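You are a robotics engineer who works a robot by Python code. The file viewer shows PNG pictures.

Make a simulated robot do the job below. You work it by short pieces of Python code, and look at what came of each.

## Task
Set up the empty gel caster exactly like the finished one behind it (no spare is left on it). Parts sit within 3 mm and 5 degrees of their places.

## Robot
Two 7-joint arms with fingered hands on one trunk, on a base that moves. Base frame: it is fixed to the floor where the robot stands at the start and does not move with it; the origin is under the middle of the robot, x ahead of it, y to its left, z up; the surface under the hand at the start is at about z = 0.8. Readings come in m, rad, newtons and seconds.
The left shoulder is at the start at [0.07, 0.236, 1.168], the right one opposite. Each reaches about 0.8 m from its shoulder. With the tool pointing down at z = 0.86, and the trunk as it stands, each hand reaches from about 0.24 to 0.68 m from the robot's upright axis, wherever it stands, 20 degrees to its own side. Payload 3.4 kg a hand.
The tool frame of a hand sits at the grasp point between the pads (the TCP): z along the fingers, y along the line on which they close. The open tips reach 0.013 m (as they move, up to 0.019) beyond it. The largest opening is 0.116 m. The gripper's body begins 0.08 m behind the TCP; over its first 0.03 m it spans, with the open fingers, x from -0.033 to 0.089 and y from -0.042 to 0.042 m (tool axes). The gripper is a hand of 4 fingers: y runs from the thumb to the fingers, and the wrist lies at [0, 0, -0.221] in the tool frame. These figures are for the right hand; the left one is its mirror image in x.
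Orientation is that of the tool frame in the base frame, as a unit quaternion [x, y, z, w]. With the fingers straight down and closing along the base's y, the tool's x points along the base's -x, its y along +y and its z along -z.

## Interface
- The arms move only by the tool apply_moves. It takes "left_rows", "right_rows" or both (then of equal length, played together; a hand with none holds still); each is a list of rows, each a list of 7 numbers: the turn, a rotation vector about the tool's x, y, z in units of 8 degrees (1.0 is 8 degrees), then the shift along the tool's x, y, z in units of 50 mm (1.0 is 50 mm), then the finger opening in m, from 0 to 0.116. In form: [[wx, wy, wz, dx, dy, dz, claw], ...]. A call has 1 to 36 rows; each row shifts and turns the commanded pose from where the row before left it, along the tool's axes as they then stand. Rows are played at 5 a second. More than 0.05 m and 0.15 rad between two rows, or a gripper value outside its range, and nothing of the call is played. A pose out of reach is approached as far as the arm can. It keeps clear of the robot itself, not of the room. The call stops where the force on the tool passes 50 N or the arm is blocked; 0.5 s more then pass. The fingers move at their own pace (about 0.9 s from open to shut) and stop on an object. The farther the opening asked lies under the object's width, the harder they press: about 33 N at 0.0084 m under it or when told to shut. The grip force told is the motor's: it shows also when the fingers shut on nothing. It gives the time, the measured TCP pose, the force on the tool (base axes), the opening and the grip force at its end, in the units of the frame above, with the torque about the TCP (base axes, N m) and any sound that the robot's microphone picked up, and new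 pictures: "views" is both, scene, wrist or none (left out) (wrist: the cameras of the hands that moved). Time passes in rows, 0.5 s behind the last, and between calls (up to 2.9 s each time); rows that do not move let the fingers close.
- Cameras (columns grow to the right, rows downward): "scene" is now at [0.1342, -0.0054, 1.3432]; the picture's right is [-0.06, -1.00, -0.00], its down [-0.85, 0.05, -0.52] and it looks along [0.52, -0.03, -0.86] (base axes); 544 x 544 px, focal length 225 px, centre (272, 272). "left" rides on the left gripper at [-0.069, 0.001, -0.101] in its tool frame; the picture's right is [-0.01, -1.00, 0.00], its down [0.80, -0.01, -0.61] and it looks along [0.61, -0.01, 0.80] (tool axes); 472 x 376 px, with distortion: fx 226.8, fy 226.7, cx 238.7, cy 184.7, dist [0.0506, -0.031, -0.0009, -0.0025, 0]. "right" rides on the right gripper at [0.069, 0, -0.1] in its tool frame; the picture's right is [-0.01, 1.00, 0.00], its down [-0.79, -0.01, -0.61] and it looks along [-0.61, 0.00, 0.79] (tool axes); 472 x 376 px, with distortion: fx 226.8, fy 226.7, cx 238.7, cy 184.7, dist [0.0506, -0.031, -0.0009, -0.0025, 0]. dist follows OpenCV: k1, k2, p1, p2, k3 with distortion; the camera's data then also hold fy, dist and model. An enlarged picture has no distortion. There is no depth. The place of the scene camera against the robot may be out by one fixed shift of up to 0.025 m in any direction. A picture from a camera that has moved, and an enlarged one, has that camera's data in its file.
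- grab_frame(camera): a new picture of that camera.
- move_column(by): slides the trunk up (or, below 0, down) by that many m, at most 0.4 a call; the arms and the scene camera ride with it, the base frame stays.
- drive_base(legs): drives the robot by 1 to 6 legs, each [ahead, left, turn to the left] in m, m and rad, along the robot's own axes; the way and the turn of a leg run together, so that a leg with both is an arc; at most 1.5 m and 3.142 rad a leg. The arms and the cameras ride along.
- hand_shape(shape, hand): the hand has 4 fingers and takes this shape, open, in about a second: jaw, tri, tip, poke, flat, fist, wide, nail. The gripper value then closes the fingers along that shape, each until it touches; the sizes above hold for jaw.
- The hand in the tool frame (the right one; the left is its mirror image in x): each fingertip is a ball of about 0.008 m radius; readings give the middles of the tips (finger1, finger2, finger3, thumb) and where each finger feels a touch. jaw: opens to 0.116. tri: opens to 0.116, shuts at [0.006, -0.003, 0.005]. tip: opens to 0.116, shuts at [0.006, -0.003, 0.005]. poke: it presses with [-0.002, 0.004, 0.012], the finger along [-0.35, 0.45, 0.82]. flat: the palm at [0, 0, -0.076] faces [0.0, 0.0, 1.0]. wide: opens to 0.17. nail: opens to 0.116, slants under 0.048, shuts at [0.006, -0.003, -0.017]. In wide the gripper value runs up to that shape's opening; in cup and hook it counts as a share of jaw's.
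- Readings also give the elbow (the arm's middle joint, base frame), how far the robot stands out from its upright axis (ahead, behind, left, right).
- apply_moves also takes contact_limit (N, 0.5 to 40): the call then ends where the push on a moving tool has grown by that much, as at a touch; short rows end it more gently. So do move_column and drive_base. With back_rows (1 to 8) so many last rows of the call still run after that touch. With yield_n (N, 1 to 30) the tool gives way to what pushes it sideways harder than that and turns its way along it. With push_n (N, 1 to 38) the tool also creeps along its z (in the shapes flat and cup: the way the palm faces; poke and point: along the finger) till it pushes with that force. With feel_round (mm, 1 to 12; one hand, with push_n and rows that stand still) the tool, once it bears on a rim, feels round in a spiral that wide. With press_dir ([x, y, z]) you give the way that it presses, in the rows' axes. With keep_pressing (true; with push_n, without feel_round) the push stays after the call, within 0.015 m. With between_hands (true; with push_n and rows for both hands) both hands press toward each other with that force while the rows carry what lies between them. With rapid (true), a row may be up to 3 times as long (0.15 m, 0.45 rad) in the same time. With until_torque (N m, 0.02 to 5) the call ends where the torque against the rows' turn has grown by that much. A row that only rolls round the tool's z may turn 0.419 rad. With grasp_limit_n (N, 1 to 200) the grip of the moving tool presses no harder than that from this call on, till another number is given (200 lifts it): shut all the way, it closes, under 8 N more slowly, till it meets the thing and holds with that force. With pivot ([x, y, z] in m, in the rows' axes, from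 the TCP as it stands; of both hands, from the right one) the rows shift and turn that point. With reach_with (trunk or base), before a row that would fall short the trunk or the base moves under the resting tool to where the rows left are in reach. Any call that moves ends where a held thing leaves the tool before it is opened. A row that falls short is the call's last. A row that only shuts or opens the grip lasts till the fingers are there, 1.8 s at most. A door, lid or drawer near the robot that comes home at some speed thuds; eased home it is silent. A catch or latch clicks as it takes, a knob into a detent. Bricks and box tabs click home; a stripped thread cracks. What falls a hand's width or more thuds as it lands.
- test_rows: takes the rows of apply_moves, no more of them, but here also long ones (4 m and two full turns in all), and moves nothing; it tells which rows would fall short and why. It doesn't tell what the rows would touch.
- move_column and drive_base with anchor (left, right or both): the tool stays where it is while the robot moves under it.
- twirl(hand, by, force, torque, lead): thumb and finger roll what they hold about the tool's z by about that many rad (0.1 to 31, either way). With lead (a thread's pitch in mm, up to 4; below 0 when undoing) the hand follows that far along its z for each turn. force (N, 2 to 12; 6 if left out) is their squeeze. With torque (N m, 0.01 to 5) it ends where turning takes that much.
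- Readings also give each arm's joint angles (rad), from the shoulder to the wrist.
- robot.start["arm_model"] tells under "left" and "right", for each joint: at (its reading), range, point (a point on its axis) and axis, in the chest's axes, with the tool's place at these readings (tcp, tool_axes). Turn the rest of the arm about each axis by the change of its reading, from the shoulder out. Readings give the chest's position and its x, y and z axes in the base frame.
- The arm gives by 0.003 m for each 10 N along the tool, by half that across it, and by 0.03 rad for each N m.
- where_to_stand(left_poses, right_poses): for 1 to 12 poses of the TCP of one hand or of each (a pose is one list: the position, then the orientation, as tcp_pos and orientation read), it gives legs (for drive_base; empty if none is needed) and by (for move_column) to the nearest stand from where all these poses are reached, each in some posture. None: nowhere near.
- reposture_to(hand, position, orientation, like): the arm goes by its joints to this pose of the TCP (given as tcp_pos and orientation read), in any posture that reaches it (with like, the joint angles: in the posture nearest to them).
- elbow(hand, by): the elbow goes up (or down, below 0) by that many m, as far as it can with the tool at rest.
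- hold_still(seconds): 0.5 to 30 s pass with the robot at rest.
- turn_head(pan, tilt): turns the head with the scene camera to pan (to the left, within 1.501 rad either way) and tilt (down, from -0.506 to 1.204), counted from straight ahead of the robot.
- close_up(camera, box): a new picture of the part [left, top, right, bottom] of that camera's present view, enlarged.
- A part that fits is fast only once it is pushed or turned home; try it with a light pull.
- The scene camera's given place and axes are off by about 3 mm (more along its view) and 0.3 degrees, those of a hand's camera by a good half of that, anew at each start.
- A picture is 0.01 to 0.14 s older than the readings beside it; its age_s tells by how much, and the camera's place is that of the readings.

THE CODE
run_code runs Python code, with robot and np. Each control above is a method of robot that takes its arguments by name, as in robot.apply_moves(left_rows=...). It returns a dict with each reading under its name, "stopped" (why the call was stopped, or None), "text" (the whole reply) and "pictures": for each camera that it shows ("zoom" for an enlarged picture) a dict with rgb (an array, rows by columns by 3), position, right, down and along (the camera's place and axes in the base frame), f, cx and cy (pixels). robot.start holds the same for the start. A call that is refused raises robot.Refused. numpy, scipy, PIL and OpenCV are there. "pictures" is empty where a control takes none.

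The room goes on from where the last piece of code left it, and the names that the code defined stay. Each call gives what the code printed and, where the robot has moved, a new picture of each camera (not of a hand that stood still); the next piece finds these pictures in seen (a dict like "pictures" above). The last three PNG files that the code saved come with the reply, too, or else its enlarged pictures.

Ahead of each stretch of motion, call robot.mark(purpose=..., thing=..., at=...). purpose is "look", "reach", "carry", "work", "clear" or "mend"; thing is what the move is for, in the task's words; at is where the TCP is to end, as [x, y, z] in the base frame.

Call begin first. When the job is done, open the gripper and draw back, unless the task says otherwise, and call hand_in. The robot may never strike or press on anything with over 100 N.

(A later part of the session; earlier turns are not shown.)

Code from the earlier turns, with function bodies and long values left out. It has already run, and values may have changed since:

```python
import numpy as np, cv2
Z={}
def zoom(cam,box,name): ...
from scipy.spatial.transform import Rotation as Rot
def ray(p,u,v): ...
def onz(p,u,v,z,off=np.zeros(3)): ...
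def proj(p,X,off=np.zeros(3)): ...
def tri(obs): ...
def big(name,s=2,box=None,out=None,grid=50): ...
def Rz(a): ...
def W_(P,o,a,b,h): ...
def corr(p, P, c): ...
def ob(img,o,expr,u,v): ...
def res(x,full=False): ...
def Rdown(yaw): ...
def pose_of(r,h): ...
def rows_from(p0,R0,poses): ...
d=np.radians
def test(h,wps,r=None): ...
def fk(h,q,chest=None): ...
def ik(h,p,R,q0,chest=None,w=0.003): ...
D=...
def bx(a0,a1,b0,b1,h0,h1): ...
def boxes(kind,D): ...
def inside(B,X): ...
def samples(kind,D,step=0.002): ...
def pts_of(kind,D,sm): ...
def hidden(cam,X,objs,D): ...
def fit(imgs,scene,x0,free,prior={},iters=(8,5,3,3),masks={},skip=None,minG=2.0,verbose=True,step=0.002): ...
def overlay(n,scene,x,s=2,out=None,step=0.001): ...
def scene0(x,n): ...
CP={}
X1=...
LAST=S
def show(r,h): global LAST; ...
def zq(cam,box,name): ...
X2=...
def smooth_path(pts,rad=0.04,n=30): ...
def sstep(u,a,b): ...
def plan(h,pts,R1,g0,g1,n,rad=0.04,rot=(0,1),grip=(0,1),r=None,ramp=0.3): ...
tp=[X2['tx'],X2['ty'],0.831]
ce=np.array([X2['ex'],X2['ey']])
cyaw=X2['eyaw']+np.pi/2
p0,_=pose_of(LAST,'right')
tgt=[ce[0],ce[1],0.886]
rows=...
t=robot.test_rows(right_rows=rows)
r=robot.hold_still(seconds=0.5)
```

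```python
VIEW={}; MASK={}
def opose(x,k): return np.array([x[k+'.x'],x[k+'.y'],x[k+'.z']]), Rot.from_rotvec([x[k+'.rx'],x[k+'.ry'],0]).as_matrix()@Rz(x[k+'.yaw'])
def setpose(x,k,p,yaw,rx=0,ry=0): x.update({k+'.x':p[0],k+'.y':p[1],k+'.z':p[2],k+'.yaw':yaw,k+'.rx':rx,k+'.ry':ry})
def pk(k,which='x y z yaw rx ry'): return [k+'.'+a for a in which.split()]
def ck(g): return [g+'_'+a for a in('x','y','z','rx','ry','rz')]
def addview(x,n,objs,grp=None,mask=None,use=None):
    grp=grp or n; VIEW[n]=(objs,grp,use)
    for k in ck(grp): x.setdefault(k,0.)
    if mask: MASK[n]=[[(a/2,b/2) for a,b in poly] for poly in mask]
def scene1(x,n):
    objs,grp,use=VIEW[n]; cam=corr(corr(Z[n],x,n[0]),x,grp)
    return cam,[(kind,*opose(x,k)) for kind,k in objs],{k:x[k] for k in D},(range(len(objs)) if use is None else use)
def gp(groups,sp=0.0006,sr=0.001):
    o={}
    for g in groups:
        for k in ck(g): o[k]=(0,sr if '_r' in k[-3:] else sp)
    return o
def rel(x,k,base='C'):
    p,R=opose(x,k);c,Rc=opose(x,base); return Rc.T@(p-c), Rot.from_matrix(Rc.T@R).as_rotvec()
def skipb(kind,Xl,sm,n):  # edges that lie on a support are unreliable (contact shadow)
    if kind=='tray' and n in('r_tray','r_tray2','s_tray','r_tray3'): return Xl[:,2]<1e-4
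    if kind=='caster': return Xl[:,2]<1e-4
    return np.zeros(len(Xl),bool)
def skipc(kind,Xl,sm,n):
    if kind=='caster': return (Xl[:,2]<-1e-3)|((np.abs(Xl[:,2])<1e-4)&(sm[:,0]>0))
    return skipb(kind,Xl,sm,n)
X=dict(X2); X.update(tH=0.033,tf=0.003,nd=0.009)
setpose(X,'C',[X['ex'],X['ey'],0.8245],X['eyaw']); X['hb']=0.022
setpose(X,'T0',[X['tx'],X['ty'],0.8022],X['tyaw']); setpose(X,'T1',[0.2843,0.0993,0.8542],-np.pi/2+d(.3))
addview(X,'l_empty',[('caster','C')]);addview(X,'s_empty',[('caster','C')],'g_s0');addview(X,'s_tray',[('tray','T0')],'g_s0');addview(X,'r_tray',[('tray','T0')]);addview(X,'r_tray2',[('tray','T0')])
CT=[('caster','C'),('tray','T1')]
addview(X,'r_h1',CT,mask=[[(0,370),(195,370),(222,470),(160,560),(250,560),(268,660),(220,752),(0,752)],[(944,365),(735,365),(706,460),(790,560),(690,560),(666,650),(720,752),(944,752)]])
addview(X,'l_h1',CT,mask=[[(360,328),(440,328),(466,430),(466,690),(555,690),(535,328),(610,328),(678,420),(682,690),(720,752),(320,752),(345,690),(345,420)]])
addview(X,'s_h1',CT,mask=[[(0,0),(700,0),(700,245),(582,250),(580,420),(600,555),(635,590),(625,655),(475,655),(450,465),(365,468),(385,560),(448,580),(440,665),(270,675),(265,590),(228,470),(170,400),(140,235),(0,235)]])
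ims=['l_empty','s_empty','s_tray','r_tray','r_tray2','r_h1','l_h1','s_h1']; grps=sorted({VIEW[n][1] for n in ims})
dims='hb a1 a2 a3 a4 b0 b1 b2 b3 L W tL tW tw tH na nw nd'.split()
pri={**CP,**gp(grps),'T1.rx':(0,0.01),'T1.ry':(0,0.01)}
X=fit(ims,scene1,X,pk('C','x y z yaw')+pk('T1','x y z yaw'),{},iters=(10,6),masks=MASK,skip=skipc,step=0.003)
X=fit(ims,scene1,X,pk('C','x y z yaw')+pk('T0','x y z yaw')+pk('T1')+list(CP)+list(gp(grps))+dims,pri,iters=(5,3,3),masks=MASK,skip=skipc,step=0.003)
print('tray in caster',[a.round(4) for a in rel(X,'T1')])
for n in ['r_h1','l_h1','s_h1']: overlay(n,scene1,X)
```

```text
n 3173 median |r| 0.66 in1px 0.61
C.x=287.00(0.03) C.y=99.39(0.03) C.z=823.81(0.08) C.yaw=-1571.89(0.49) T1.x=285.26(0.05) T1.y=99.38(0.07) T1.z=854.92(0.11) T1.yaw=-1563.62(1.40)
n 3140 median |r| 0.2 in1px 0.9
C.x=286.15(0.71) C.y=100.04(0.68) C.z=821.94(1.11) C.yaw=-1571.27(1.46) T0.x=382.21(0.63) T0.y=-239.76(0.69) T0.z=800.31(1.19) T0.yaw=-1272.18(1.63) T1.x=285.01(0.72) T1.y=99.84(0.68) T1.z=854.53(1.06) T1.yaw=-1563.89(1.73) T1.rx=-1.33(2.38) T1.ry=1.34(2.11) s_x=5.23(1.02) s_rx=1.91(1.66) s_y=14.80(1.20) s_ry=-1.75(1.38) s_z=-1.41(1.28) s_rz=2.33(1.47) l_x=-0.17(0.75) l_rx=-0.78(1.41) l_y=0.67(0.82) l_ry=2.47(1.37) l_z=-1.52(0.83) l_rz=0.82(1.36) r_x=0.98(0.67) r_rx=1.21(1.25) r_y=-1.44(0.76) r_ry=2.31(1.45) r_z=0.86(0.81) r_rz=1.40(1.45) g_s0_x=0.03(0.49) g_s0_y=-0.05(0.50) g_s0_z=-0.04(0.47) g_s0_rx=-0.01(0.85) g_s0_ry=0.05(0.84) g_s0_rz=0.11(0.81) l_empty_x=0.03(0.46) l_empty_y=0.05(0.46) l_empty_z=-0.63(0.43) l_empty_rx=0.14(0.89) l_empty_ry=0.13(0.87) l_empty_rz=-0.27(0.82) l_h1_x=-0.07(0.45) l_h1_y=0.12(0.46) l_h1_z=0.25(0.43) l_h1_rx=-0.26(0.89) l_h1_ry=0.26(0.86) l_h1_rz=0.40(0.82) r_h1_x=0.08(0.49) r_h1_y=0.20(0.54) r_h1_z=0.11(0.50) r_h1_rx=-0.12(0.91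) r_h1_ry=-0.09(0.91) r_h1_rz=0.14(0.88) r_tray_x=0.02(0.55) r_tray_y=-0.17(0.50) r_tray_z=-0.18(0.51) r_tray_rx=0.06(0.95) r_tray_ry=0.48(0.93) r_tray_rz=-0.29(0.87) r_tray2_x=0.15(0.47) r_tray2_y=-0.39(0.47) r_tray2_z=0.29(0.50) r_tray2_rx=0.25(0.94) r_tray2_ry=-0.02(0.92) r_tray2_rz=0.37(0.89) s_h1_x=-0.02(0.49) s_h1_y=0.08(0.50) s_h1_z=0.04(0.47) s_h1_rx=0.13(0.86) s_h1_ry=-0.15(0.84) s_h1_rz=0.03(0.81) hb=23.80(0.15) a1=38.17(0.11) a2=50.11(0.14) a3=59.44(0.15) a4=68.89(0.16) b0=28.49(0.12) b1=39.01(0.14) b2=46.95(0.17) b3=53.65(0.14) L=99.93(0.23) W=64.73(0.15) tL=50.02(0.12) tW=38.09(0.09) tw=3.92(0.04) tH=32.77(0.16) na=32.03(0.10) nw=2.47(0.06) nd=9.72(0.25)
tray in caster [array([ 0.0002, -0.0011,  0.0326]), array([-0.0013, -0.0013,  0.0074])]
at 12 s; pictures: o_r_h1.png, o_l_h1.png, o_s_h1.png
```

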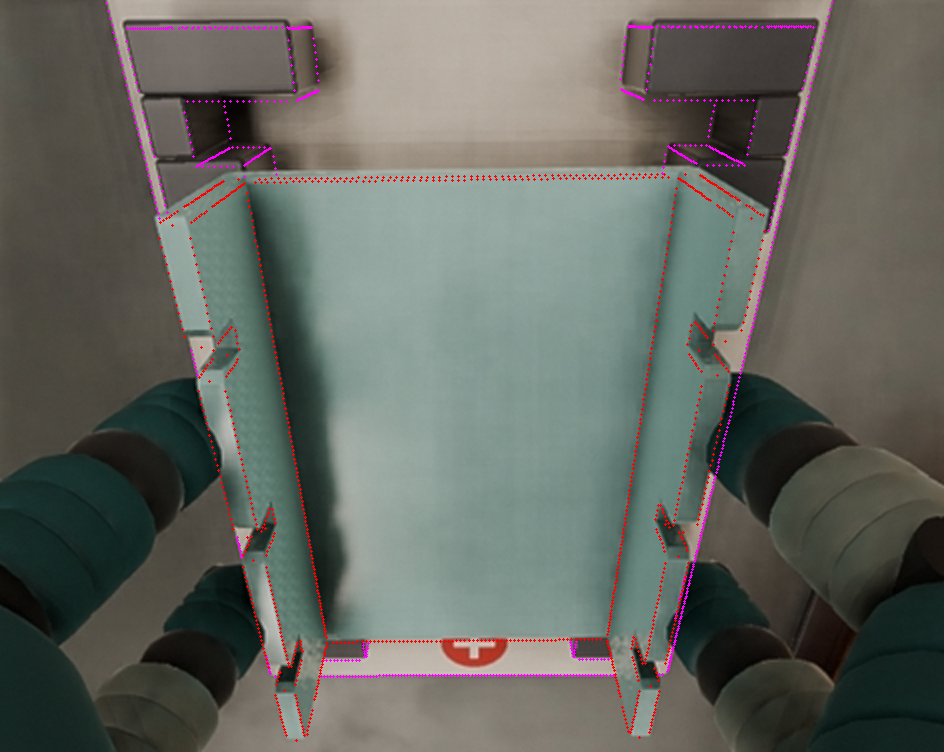

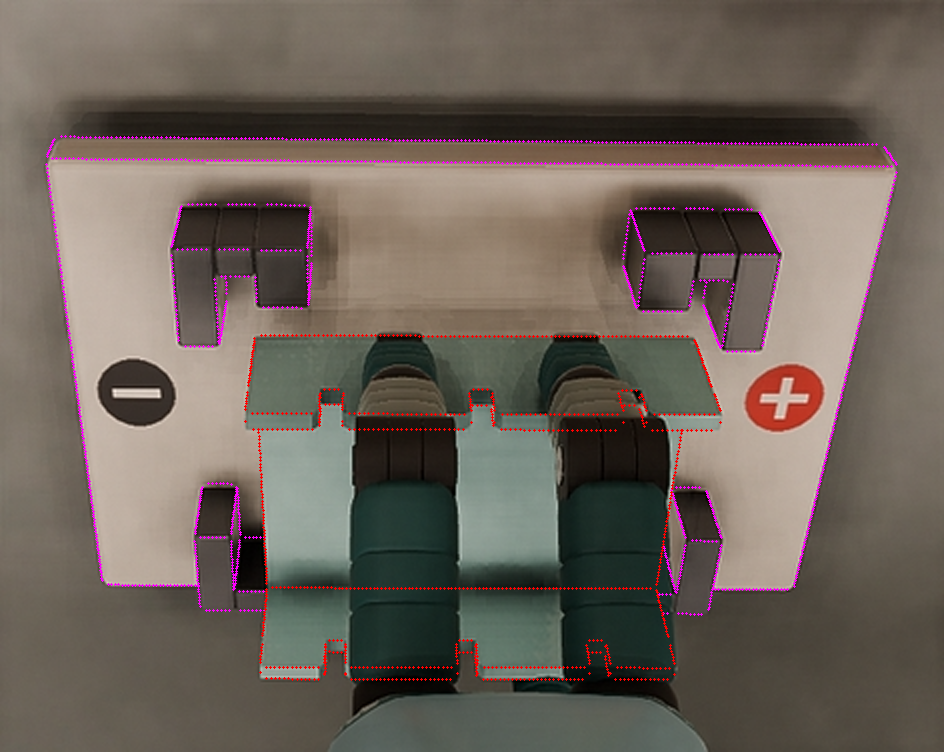

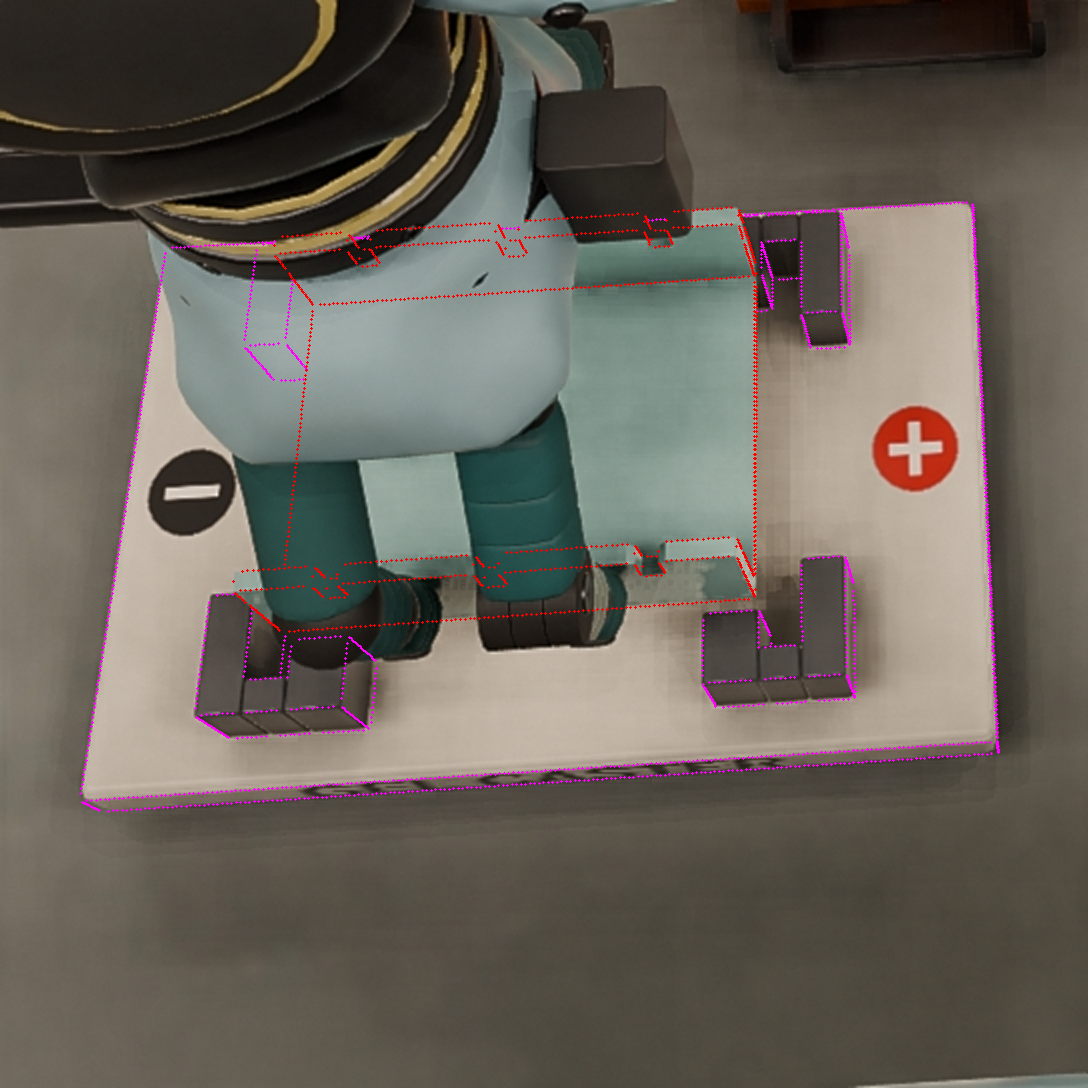

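```python
print({k:v for k,v in Z['r_h1'].items() if k!='rgb'})
Y=dict(X); Y['r_h1_rx']=-0.005
Y=fit(['r_h1'],scene1,Y,ck('r_h1')+pk('T1','x y z'),{**gp(['r_h1'],0.003,0.01),'T1.z':(X['T1.z'],0.0005),'T1.y':(X['T1.y'],0.0005)},iters=(8,5,3),masks=MASK,skip=skipc,step=0.002)
print([a.round(4) for a in rel(Y,'T1')]); overlay('r_h1',scene1,Y)
```

```text
{'position': array([0.2839, 0.1693, 0.9846]), 'right': array([ 1.0e+00, -2.7e-03,  3.0e-04]), 'down': array([-0.0024, -0.7921,  0.6104]), 'along': array([-0.0014, -0.6104, -0.7921]), 'f': 353.2, 'cx': 232.8, 'cy': 282.5, 'age_s': 0.078}
n 777 median |r| 0.32 in1px 0.87
r_h1_x=-0.07(0.31) r_h1_y=1.47(0.21) r_h1_z=1.11(0.10) r_h1_rx=4.01(1.15) r_h1_ry=0.72(1.52) r_h1_rz=0.70(1.10) T1.x=284.98(0.12) T1.y=99.80(0.07) T1.z=854.28(0.14)
[array([ 0.0002, -0.0012,  0.0323]), array([-0.0013, -0.0013,  0.0074])]
at 12 s; pictures: o_r_h1.png
```

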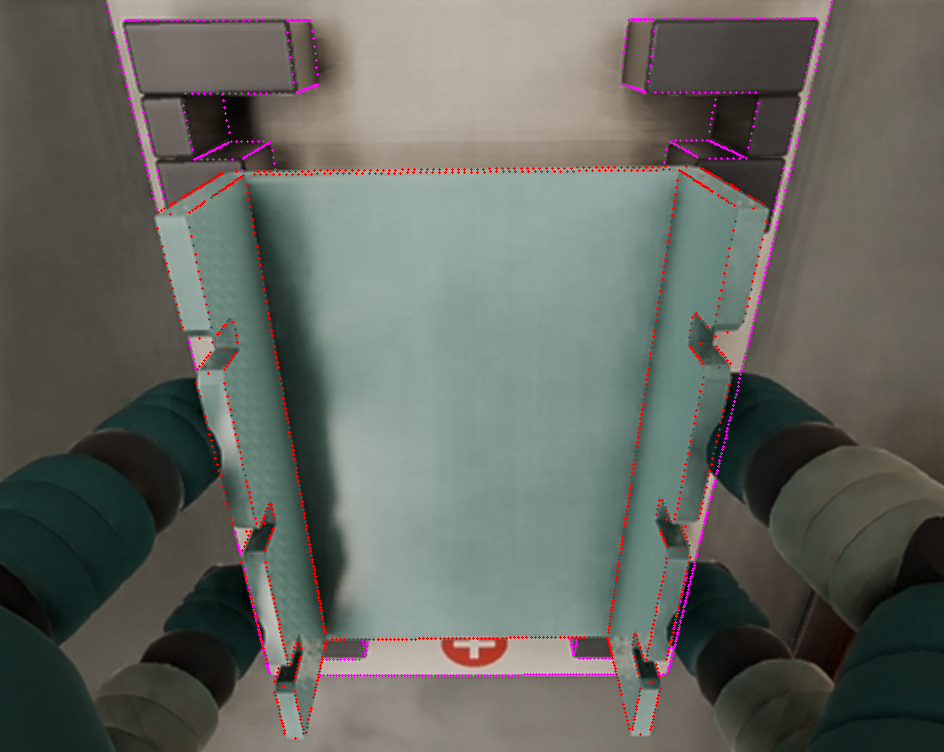

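```python
def nudge(h,dp,dyaw,g,n=3,dR=None):
    p0,R0=pose_of(LAST,h); R1=(Rz(dyaw) if dR is None else dR)@R0
    return plan(h,[p0+np.array(dp)],R1,g,g,n,ramp=0)[0]
H1=LAST
rows=nudge('right',[0.0012,0.0002,-0.0065],-0.0074,0.0,2)
r=robot.apply_moves(right_rows=rows); show(r,'right')
zq('right',[90,0,390,245],'r_h2'); zq('left',[180,100,330,220],'l_h2')
X['r_y']+=0.0012; X['r_z']+=0.001; X['r_rx']+=0.004
def track(x,knew,kold,h,r0,r1):
    p0,R0=pose_of(r0,h);p1,R1=pose_of(r1,h); p,R=opose(x,kold); dR=R1@R0.T; Rn=dR@R
    yaw=np.arctan2(Rn[1,0],Rn[0,0]); w=Rot.from_matrix(Rn@Rz(yaw).T).as_rotvec(); setpose(x,knew,p1+dR@(p-p0),yaw,w[0],w[1])
track(X,'T2','T1','right',H1,LAST); print('by readings',[a.round(4) for a in rel(X,'T2')])
addview(X,'r_h2',[('caster','C'),('tray','T2')]);addview(X,'l_h2',[('caster','C'),('tray','T2')]);MASK['r_h2']=MASK['r_h1'];MASK['l_h2']=[[(u,v-5) for u,v in MASK['l_h1'][0]]]
X=fit(['r_h2','l_h2'],scene1,X,ck('r_h2')+ck('l_h2')+pk('T2','x y z yaw'),gp(['r_h2','l_h2'],0.001,0.003),iters=(8,5,3),masks=MASK,skip=skipc)
print([a.round(4) for a in rel(X,'T2')]); overlay('r_h2',scene1,X); overlay('l_h2',scene1,X)
```

```text
rows 2 max step mm 3.3 max turn rad 0.004
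stopped: None | t 12.6 
 pos [0.2848 0.0988 0.8783] yaw -0.16 z-axis [-0.     -0.0057 -1.    ]
  right_ft_force [-0.3, 0.2, 0.3]
  right_ft_torque [-0.01, -0.02, -0.01]
  right_finger_gap 0.0704
  right_finger_force 12.5
  right_shape jaw
  right_fingertips [[0.0195, 0.0434, 0.0043], [-0.0193, 0.0446, 0.0053], [-0.0192, -0.0432, 0.005], [0.019, -0.0426, 0.0047]]
  right_touch [[0.019, 0.0383, 0.0054], [-0.0179, 0.0379, 0.0042], [-0.0183, -0.0385, 0.0051], [0.0185, -0.0378, 0.0044]]
  right_joint angles [1.18, -0.023, -1.513, 1.81, 1.201, -1.726, 1.796]
  right_elbow [0.3222, -0.1995, 1.0655]
  right joints allow a turn about the tool's z of [1.396, -4.712]
  robot x, y, heading [-0.0009, 0.0036, 0.002]
  chest position [0.0023, 0.0008, 1.1672]
by readings [array([ 0.0008, -0.0006,  0.0263]), array([ 0.0001, -0.0027, -0.0011])]
n 1591 median |r| 0.23 in1px 0.91
r_h2_x=-1.64(0.22) r_h2_y=-1.17(0.17) r_h2_z=-0.97(0.08) r_h2_rx=-0.15(0.99) r_h2_ry=1.28(1.17) r_h2_rz=0.49(0.90) l_h2_x=-0.35(0.38) l_h2_y=0.13(0.45) l_h2_z=0.34(0.16) l_h2_rx=-0.23(1.27) l_h2_ry=0.82(1.01) l_h2_rz=0.60(0.66) T2.x=286.25(0.08) T2.y=99.83(0.05) T2.z=847.79(0.11) T2.yaw=-1571.43(1.00)
[array([0.0002, 0.0001, 0.0258]), array([ 0.0001, -0.0027, -0.0002])]
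at 13 s; pictures: scene, right, o_r_h2.png, o_l_h2.png
```

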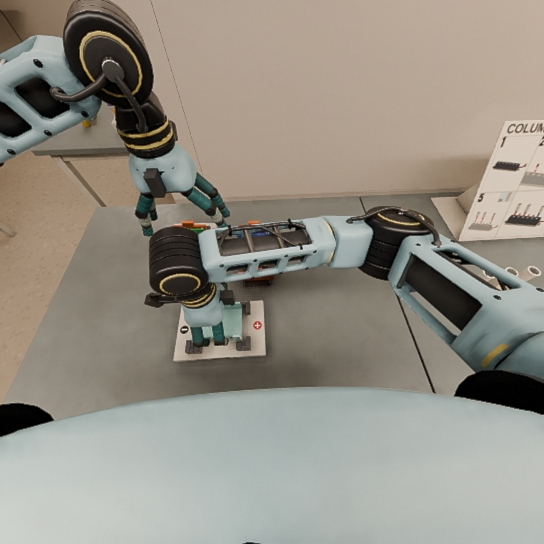

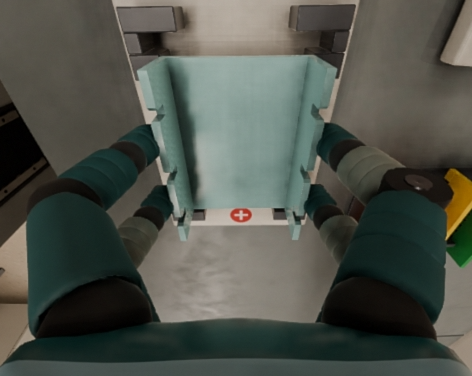

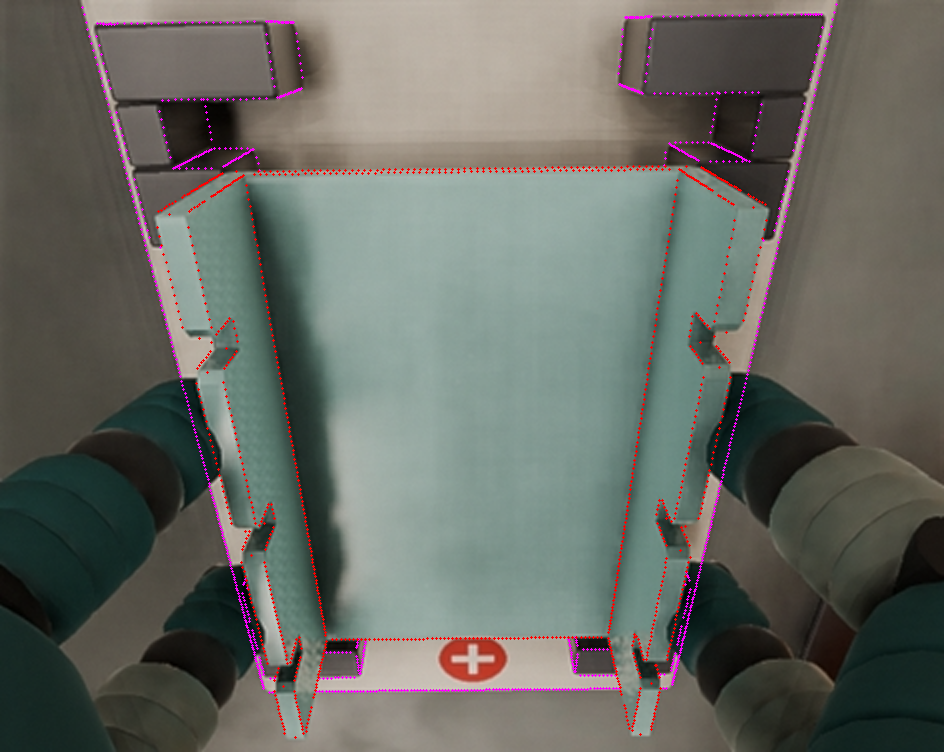

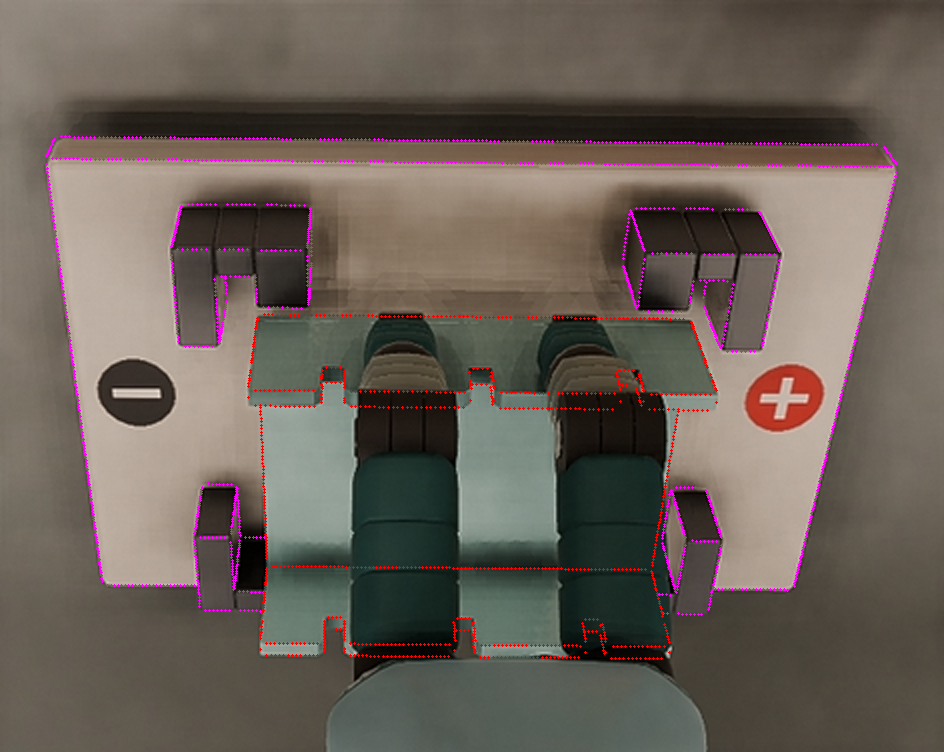

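```python
def down(h,steps,g,dxy=(0,0)):
    _,R=pose_of(LAST,h); rows=[]
    for i,s in enumerate(steps):
        dp=np.array([0,0,-s/1000.])+(np.r_[dxy,0] if i==0 else 0)
        rows.append([0,0,0]+[float(a) for a in R.T@dp/0.05]+[g])
    return rows
H2=LAST
r=robot.apply_moves(right_rows=down('right',[3,4,4,4,4,3,1.5,1.5,1.2,1.2,1.2,1.2],0.0,(-0.0001,0.0001)),contact_limit=3); show(r,'right')
zq('right',[90,0,390,245],'r_h3'); zq('left',[180,100,330,220],'l_h3')
track(X,'T3','T2','right',H2,LAST); print('by readings',[a.round(4) for a in rel(X,'T3')])
addview(X,'r_h3',[('caster','C'),('tray','T3')]);addview(X,'l_h3',[('caster','C'),('tray','T3')]);MASK['r_h3']=MASK['r_h1'];MASK['l_h3']=[[(u,v-45) for u,v in MASK['l_h1'][0]]]
X=fit(['r_h3','l_h3'],scene1,X,ck('r_h3')+ck('l_h3')+pk('T3','x y z yaw'),gp(['r_h3','l_h3'],0.001,0.003),iters=(8,5,3),masks=MASK,skip=skipc)
print([a.round(4) for a in rel(X,'T3')]); overlay('r_h3',scene1,X); overlay('l_h3',scene1,X)
```

```text
stopped: stopped in row 9 (right hand): the force on the tool changed by as much as was asked; the commanded pose now lies on the row's line, as far along as the tool got | t 14.9 
 pos [0.2854 0.0994 0.8565] yaw -0.16 z-axis [-0.     -0.0057 -1.    ]
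  right_ft_force [-0.8, 0.4, 0.1]
  right_ft_torque [0.03, 0.02, 0.0]
  right_finger_gap 0.0702
  right_finger_force 11.8
  right_shape jaw
  right_fingertips [[0.0195, 0.0434, 0.0043], [-0.0195, 0.0428, 0.0038], [-0.0192, -0.0432, 0.005], [0.019, -0.0426, 0.0047]]
  right_touch [[0.0191, 0.0378, 0.0052], [-0.0187, 0.0378, 0.0046], [-0.0186, -0.0371, 0.0045], [0.0184, -0.0384, 0.0052]]
  right_joint angles [1.162, -0.016, -1.566, 1.789, 1.171, -1.672, 1.785]
  right_elbow [0.3212, -0.2014, 1.0575]
  right joints allow a turn about the tool's z of [1.396, -4.712]
  robot x, y, heading [-0.0009, 0.0036, 0.002]
  chest position [0.0022, 0.0008, 1.1672]
  stopped in row 9 (right hand) the force on the tool changed by as much as was asked; the commanded pose now lies on the row's line, as far along as the tool got
by readings [array([-0.0004,  0.0007,  0.004 ]), array([ 0.0001, -0.0027, -0.0002])]
n 1424 median |r| 0.23 in1px 0.88
r_h3_x=-0.54(0.21) r_h3_y=-1.04(0.18) r_h3_z=-0.47(0.09) r_h3_rx=-2.63(1.32) r_h3_ry=1.74(1.32) r_h3_rz=-1.81(0.98) l_h3_x=-0.26(0.43) l_h3_y=0.02(0.48) l_h3_z=0.37(0.17) l_h3_rx=-0.20(1.33) l_h3_ry=0.73(1.12) l_h3_rz=0.48(0.71) T3.x=286.56(0.06) T3.y=99.63(0.05) T3.z=824.67(0.12) T3.yaw=-1570.79(1.07)
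[array([0.0004, 0.0004, 0.0027]), array([ 0.0001, -0.0027,  0.0005])]
at 15 s; pictures: scene, right, o_r_h3.png, o_l_h3.png
```

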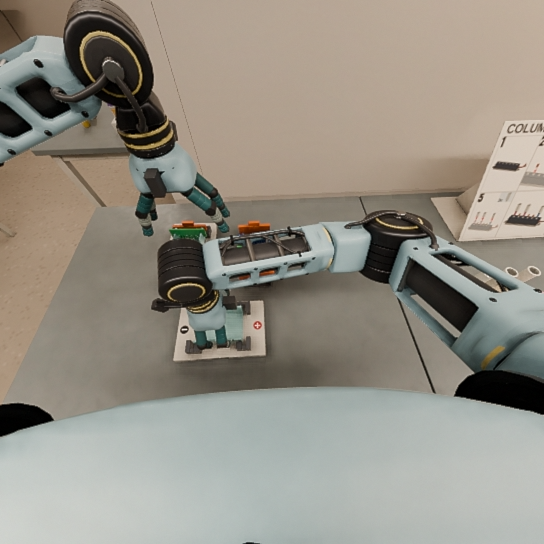

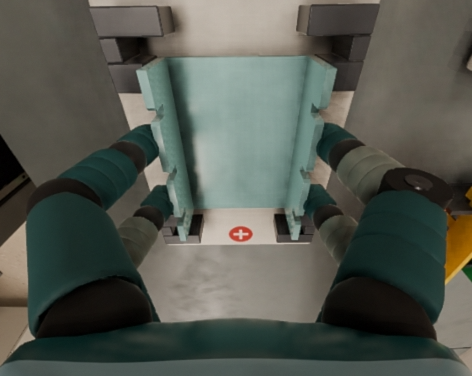

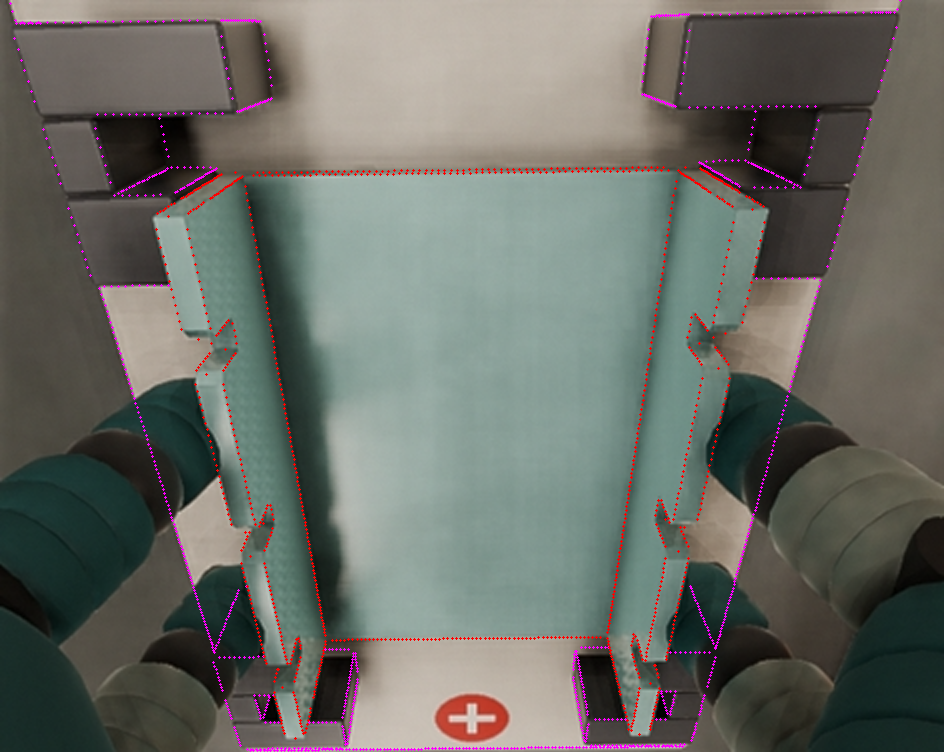

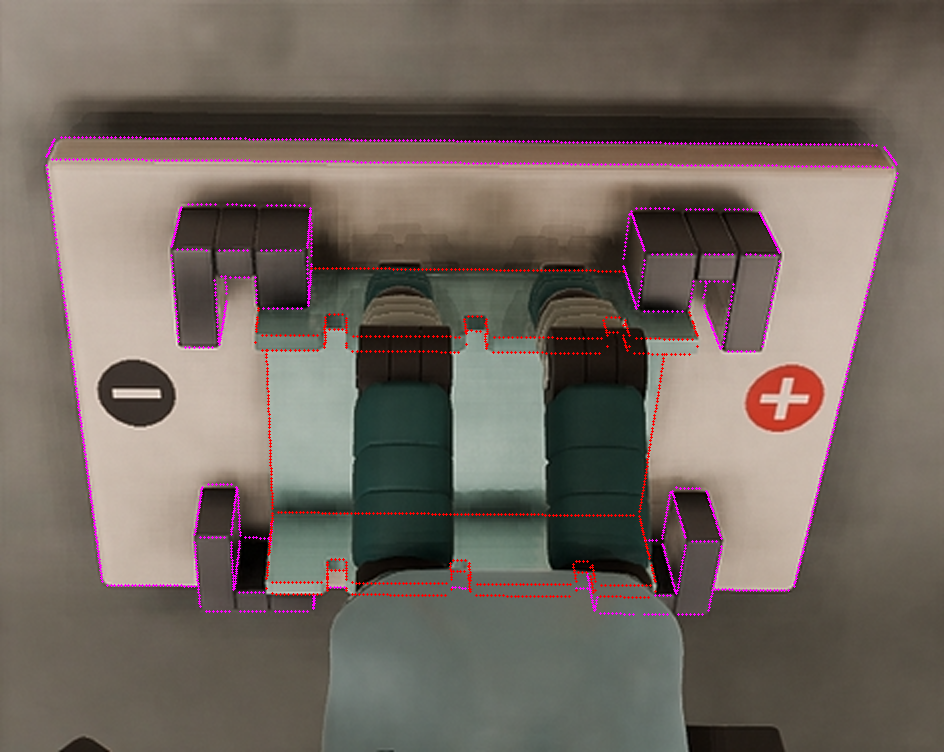

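```python
p0,R0=pose_of(LAST,'right')
park=[0.34,-0.25,0.96]
rows,_=plan('right',[[p0[0],p0[1],0.93],park],R0,0.096,0.096,14,rad=0.04)
rows=[[0,0,0,0,0,0,0.096]]+rows
print(robot.test_rows(right_rows=rows)['text'])
robot.mark(purpose='clear',thing='gel tray',at=park)
r=robot.apply_moves(right_rows=rows); show(r,'right')
zq('left',[180,100,330,220],'l_t'); zq('scene',[165,280,275,390],'s_t')
ryaw=X['ryaw']
d1=np.array([X['d1x'],X['d1y']])
rows,_=plan('left',[[d1[0],d1[1],0.93],[d1[0],d1[1],0.878]],Rdown(np.pi+ryaw),0.116,0.018,15,rad=0.045,rot=(0,0.9),grip=(0,0.7),ramp=0.2)
t=robot.test_rows(left_rows=rows); print(t['text'])
```

```text
rows 14 max step mm 37.8 max turn rad 0.0
every row is in reach
right fingertips at the last pose, as now bent (base frame): [[0.382, -0.232, 0.952], [0.382, -0.27, 0.952], [0.296, -0.27, 0.952], [0.296, -0.232, 0.952]]
stopped: None | t 20.0 
 pos [ 0.3399 -0.2511  0.957 ] yaw -0.16 z-axis [-0.     -0.0057 -1.    ]
  right_ft_force [-0.1, 0.1, -0.1]
  right_ft_torque [-0.01, -0.01, 0.0]
  right_finger_gap 0.0968
  right_finger_force 0.0
  right_shape jaw
  right_fingertips [[0.0195, 0.0554, 0.0045], [-0.0191, 0.0557, 0.0051], [-0.0186, -0.056, 0.0055], [0.0188, -0.0559, 0.0048]]
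  right_joint angles [1.309, 1.339, -1.26, 2.388, 1.567, -1.655, 1.04]
  right_elbow [0.1569, -0.4964, 1.1528]
  right joints allow a turn about the tool's z of [1.92, -4.014]
  robot x, y, heading [-0.0009, 0.0036, 0.002]
  chest position [0.0019, -0.0001, 1.1693]
rows 15 max step mm 15.7 max turn rad 0.17
every row is in reach
left fingertips at the last pose, as now bent (base frame): [[0.353, 0.032, 0.874], [0.353, -0.006, 0.874], [0.485, -0.004, 0.874], [0.485, 0.034, 0.874]]
at 20 s; pictures: scene, right, 047_zoom.png, 048_zoom.png
```

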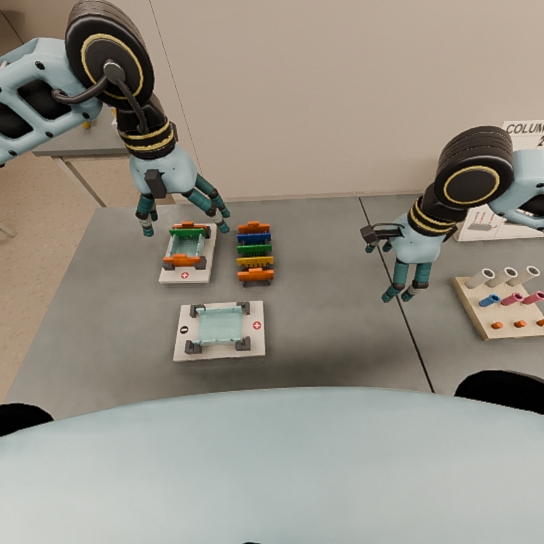

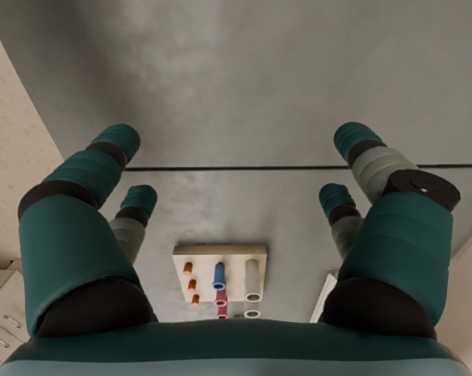

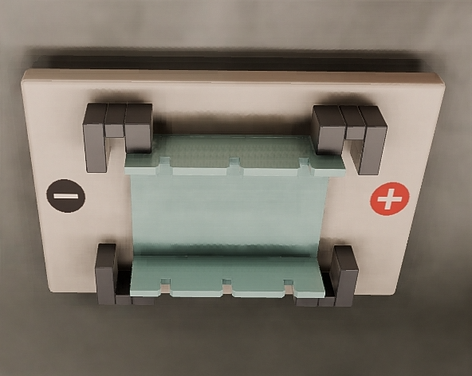

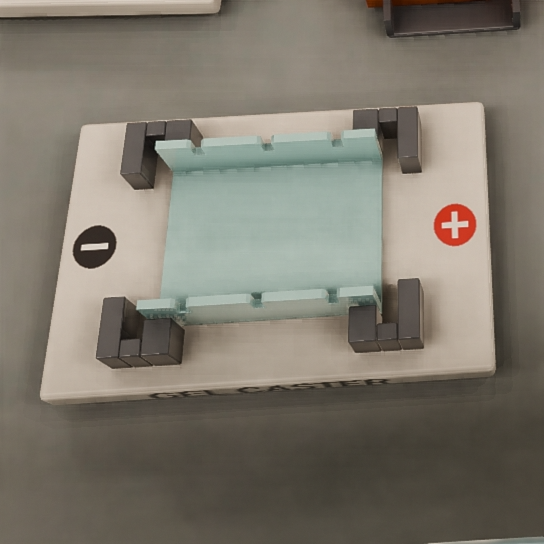

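```python
setpose(X,'T',opose(X,'T3')[0],X['T3.yaw'])
addview(X,'l_t',[('caster','C'),('tray','T')]);addview(X,'s_t',[('caster','C'),('tray','T')])
X=fit(['l_t','s_t'],scene1,X,ck('l_t')+ck('s_t')+pk('T','x y z yaw'),gp(['l_t','s_t'],0.001,0.002),iters=(5,3,3),masks=MASK,skip=skipc)
print('tray at rest',[a.round(4) for a in rel(X,'T')])
zq('scene',[230,235,282,287],'s_comb'); big('s_comb')
rows,_=plan('left',[[d1[0],d1[1],0.93],[d1[0],d1[1],0.878]],Rdown(np.pi+ryaw),0.116,0.018,16,rad=0.045,rot=(0,1),grip=(0,0.7),ramp=0.2)
robot.mark(purpose='reach',thing='near orange dam',at=[float(d1[0]),float(d1[1]),0.838])
r=robot.apply_moves(left_rows=rows); show(r,'left')
zq('left',[130,0,350,200],'l_d1'); big('l_d1')
zq('scene',[205,185,315,295],'s_d1'); big('s_d1')
```

```text
n 2159 median |r| 0.25 in1px 0.93
l_t_x=-0.43(0.39) l_t_y=0.44(0.38) l_t_z=0.02(0.16) l_t_rx=0.17(1.04) l_t_ry=-0.37(1.02) l_t_rz=-0.02(0.64) s_t_x=0.31(0.53) s_t_y=0.07(0.55) s_t_z=-0.20(0.27) s_t_rx=0.14(1.00) s_t_ry=-0.23(0.96) s_t_rz=0.58(0.60) T.x=286.71(0.05) T.y=100.04(0.05) T.z=824.79(0.10) T.yaw=-1570.88(0.95)
tray at rest [array([-0.    ,  0.0006,  0.0028]), array([0.    , 0.    , 0.0004])]
rows 16 max step mm 14.7 max turn rad 0.143
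stopped: None | t 24.4 
 pos [0.4194 0.0126 0.8786] yaw -179.51 z-axis [ 0.0028  0.0028 -1.    ]
  left_ft_force [0.4, 0.3, 1.5]
  left_ft_torque [-0.01, -0.03, 0.04]
  left_finger_gap 0.0171
  left_finger_force 0.0
  left_shape jaw
  left_fingertips [[-0.0196, 0.0175, 0.0044], [0.0188, 0.0174, 0.0046], [0.0185, -0.0164, 0.0049], [-0.0193, -0.0168, 0.0044]]
  left_joint angles [1.393, 0.36, -1.583, 1.735, -1.752, 1.524, 1.389]
  left_elbow [0.3323, 0.3083, 1.12]
  left joints allow a turn about the tool's z of [4.363, -1.571]
  robot x, y, heading [-0.0009, 0.0036, 0.002]
  chest position [0.0027, -0.001, 1.1663]
at 24 s; pictures: scene, left, b_s_comb.png, b_l_d1.png, b_s_d1.png
```

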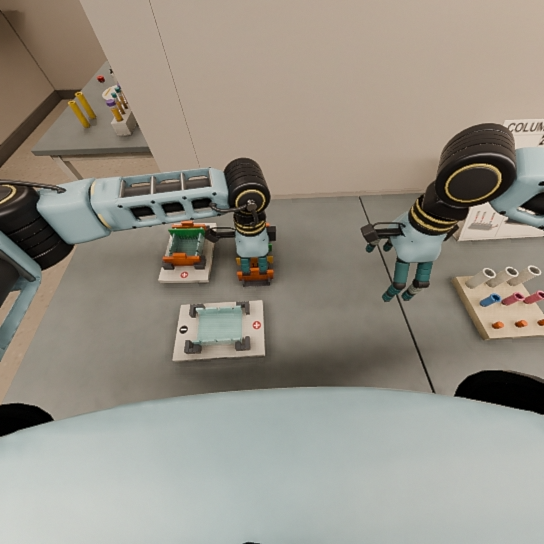

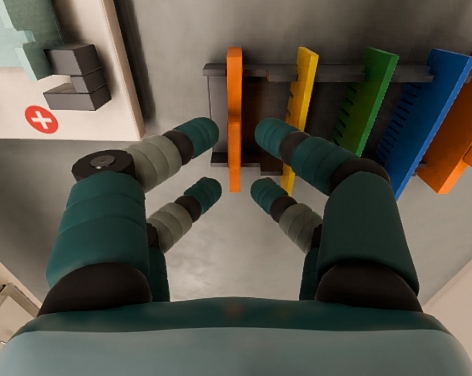

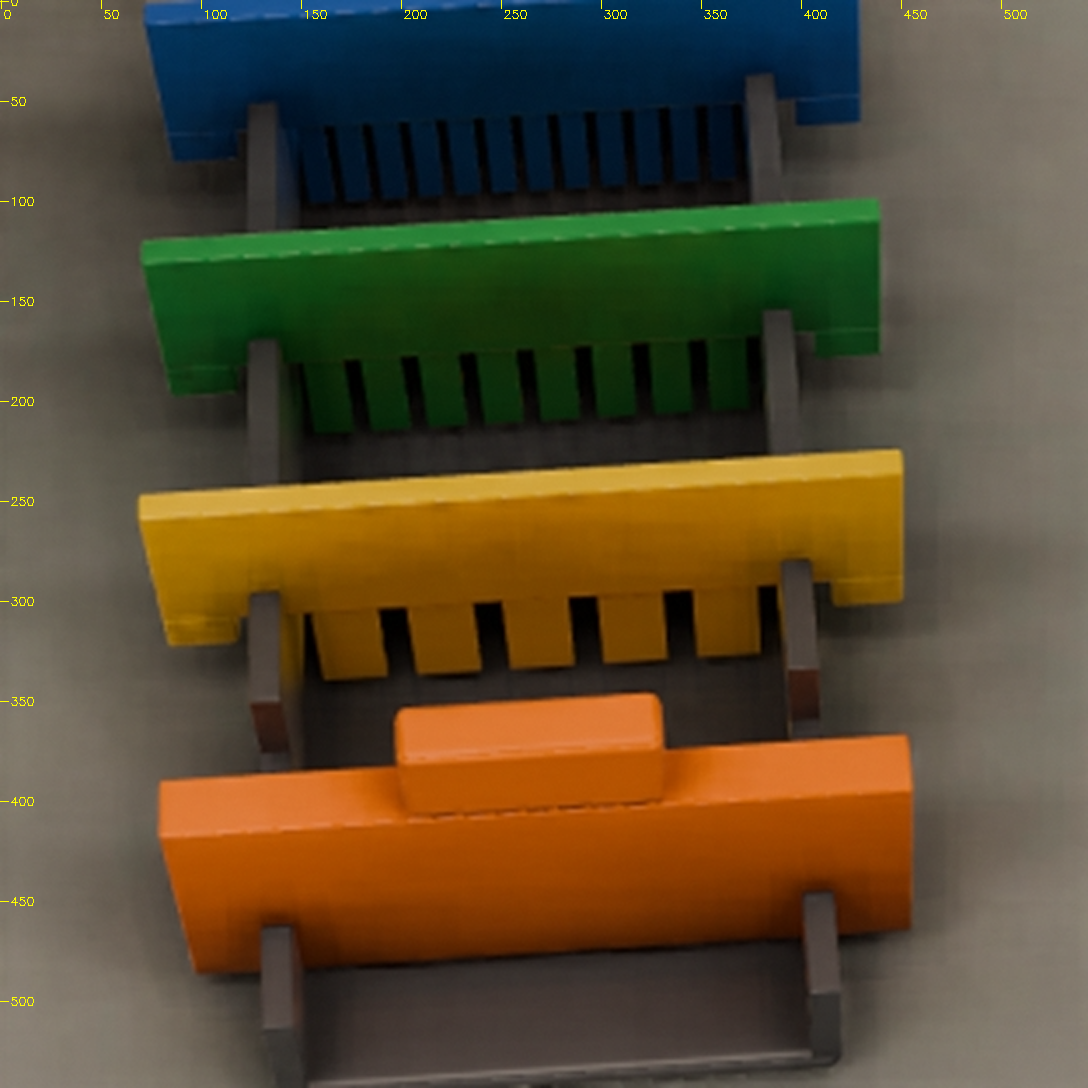

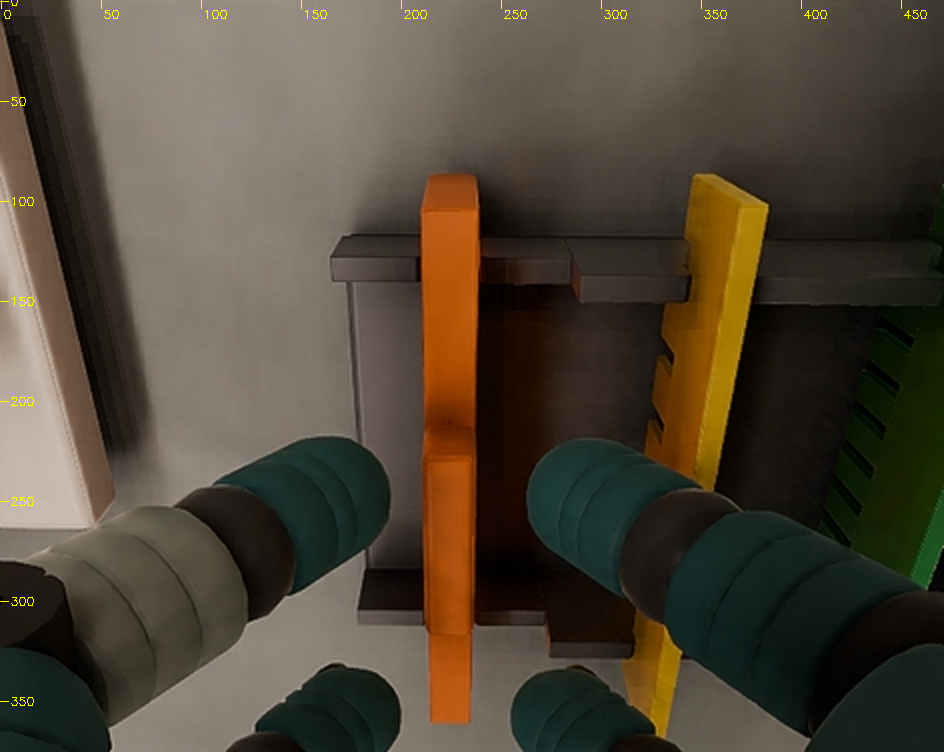

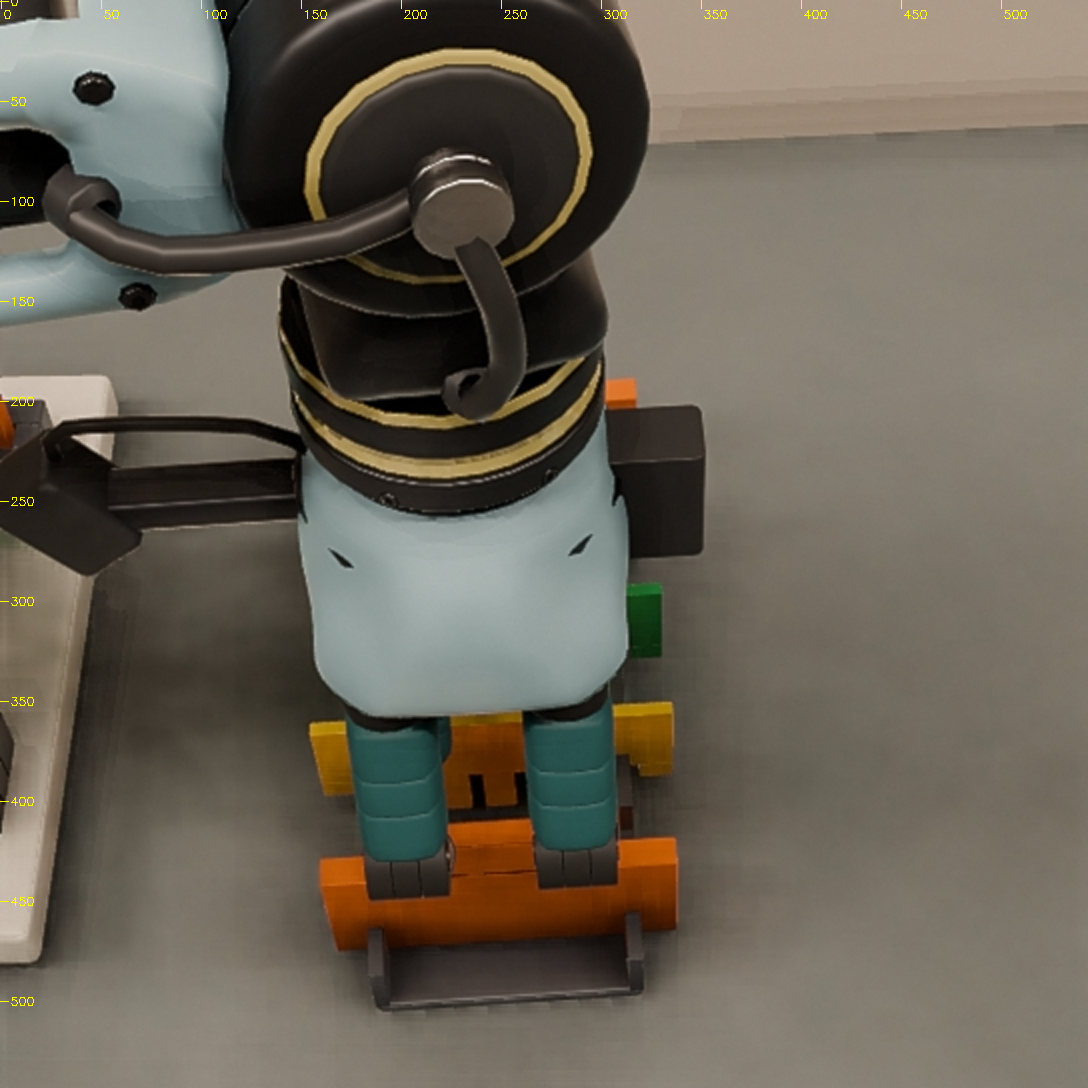

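```python
Hd1=LAST
def toolcam(p,r,h):
    p0,R0=pose_of(r,h); q=dict(p); q['position']=R0.T@(p['position']-p0)
    for k in('right','down','along'): q[k]=R0.T@p[k]
    return q
tc=toolcam(corr(Z['l_d1'],X,'l'),LAST,'left')
def onx(p,u,v,x): dd=ray(p,u,v);o=p['position'];return o+dd*(x-o[0])/dd[0]
for nm,uv in dict(tipR=(585,495),dipR=(678,556),midR=(790,620),tipL=(333,495),dipL=(228,552),midL=(120,610)).items(): print(nm,(onx(tc,uv[0]/2,uv[1]/2,-0.0193)*1000).round(1))
print('tips proj',proj(tc,np.array(LAST['left_fingertips']))*2)
tf=toolcam(corr(seen['left'],X,'l'),LAST,'left')
print('knuckle disc',(onx(tf,101,161,-0.029)*1000).round(1))
# comb outline in its own plane
cs=corr(Z['s_comb'],X1,'s')
for nm,uv in dict(topL=(142,263),topR=(879,222),earLb=(170,394),earLi=(237,391),earRi=(816,357),earRb=(879,353),barL=(300,362),toothLb=(312,435),toothRb=(749,409),toothRt=(746,337)).items():
    Xp=onx(cs,uv[0]/2,uv[1]/2,X1['cgx']-0.002); print(nm,((Xp[1:]-[X1['cgy'],X1['zt']+X1['cH']])*1000).round(1))
cs=corr(Z['s_fin'],X1,'s'); print()
setpose(X,'D1',[X['d1x'],X['d1y'],0.8045],X['ryaw']); setpose(X,'CY',[X['cyx'],X['cyy'],0.8495],X['ryaw']); X.update(dH=0.037,gH=0.0505)
RK=[('dam','D1'),('comb','CY')]
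addview(X,'l_d1',RK,mask=[[(0,540),(170,490),(300,425),(395,440),(400,540),(250,640),(410,660),(410,752),(0,752)],[(520,430),(640,430),(944,600),(944,752),(505,752),(505,660),(620,640),(520,540)]])
addview(X,'s_rack',RK,'g_s0');addview(X,'l_rack',RK,'l_empty')
def skipd(kind,Xl,sm,n):
    if kind=='comb': return Xl[:,2]<-0.02
    return skipc(kind,Xl,sm,n)
X=fit(['l_d1'],scene1,X,pk('D1','x y')+pk('CY','x y'),{},iters=(12,6),masks=MASK,skip=skipd)
X=fit(['l_d1','s_rack','l_rack'],scene1,X,pk('D1')+pk('CY','x y z yaw rx ry')+ck('l_d1')+['dL','dT','dH','gL','gH','cL','cT'],{**gp(['l_d1'],0.001,0.002),'D1.rx':(0,.003),'CY.rx':(0,.003)},iters=(5,4,3),masks=MASK,skip=skipd)
overlay('l_d1',scene1,X)
```

```text
tipR [-19.3 -18.8   9. ]
dipR [-19.3 -28.1  -7.9]
midR [-19.3 -37.4 -21.9]
tipL [-19.3  15.1   8.3]
dipL [-19.3  25.7  -7.9]
midL [-19.3  34.4 -21. ]
tips proj [[310.66482609 505.30358569]
 [335.25293892 730.56180589]
 [549.80951685 729.47564758]
 [573.34667105 509.91053367]]
knuckle disc [-29.   42.4 -35.9]
topL [47.9 -0.2]
topR [-47.6   0.5]
earLb [ 48.  -29.2]
earLi [ 39.  -29.3]
earRi [-39.  -28.4]
earRb [-47.6 -28.3]
barL [ 30.  -23.5]
toothLb [ 30.1 -40.3]
toothRb [-29.7 -39.6]
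toothRt [-29.7 -23.1]

n 160 median |r| 0.43 in1px 0.94
D1.x=419.76(0.06) D1.y=15.73(0.18) CY.x=459.94(0.07) CY.y=16.54(0.11)
n 759 median |r| 0.21 in1px 0.94
D1.x=421.03(0.06) D1.y=14.72(0.09) D1.z=807.78(0.21) D1.yaw=8.68(1.02) D1.rx=-0.54(2.07) D1.ry=-5.44(1.87) CY.x=460.88(0.03) CY.y=15.16(0.12) CY.z=849.65(0.11) CY.yaw=9.15(1.13) CY.rx=0.10(2.34) CY.ry=-14.57(9.75) l_d1_x=0.93(0.27) l_d1_y=0.68(0.32) l_d1_z=0.86(0.30) l_d1_rx=-0.51(1.86) l_d1_ry=0.54(1.74) l_d1_rz=0.58(1.56) dL=45.89(0.08) dT=4.01(0.03) dH=34.79(0.25) gL=15.63(0.14) gH=48.13(0.28) cL=47.98(0.12) cT=1.89(0.03)
at 24 s; pictures: o_l_d1.png
```

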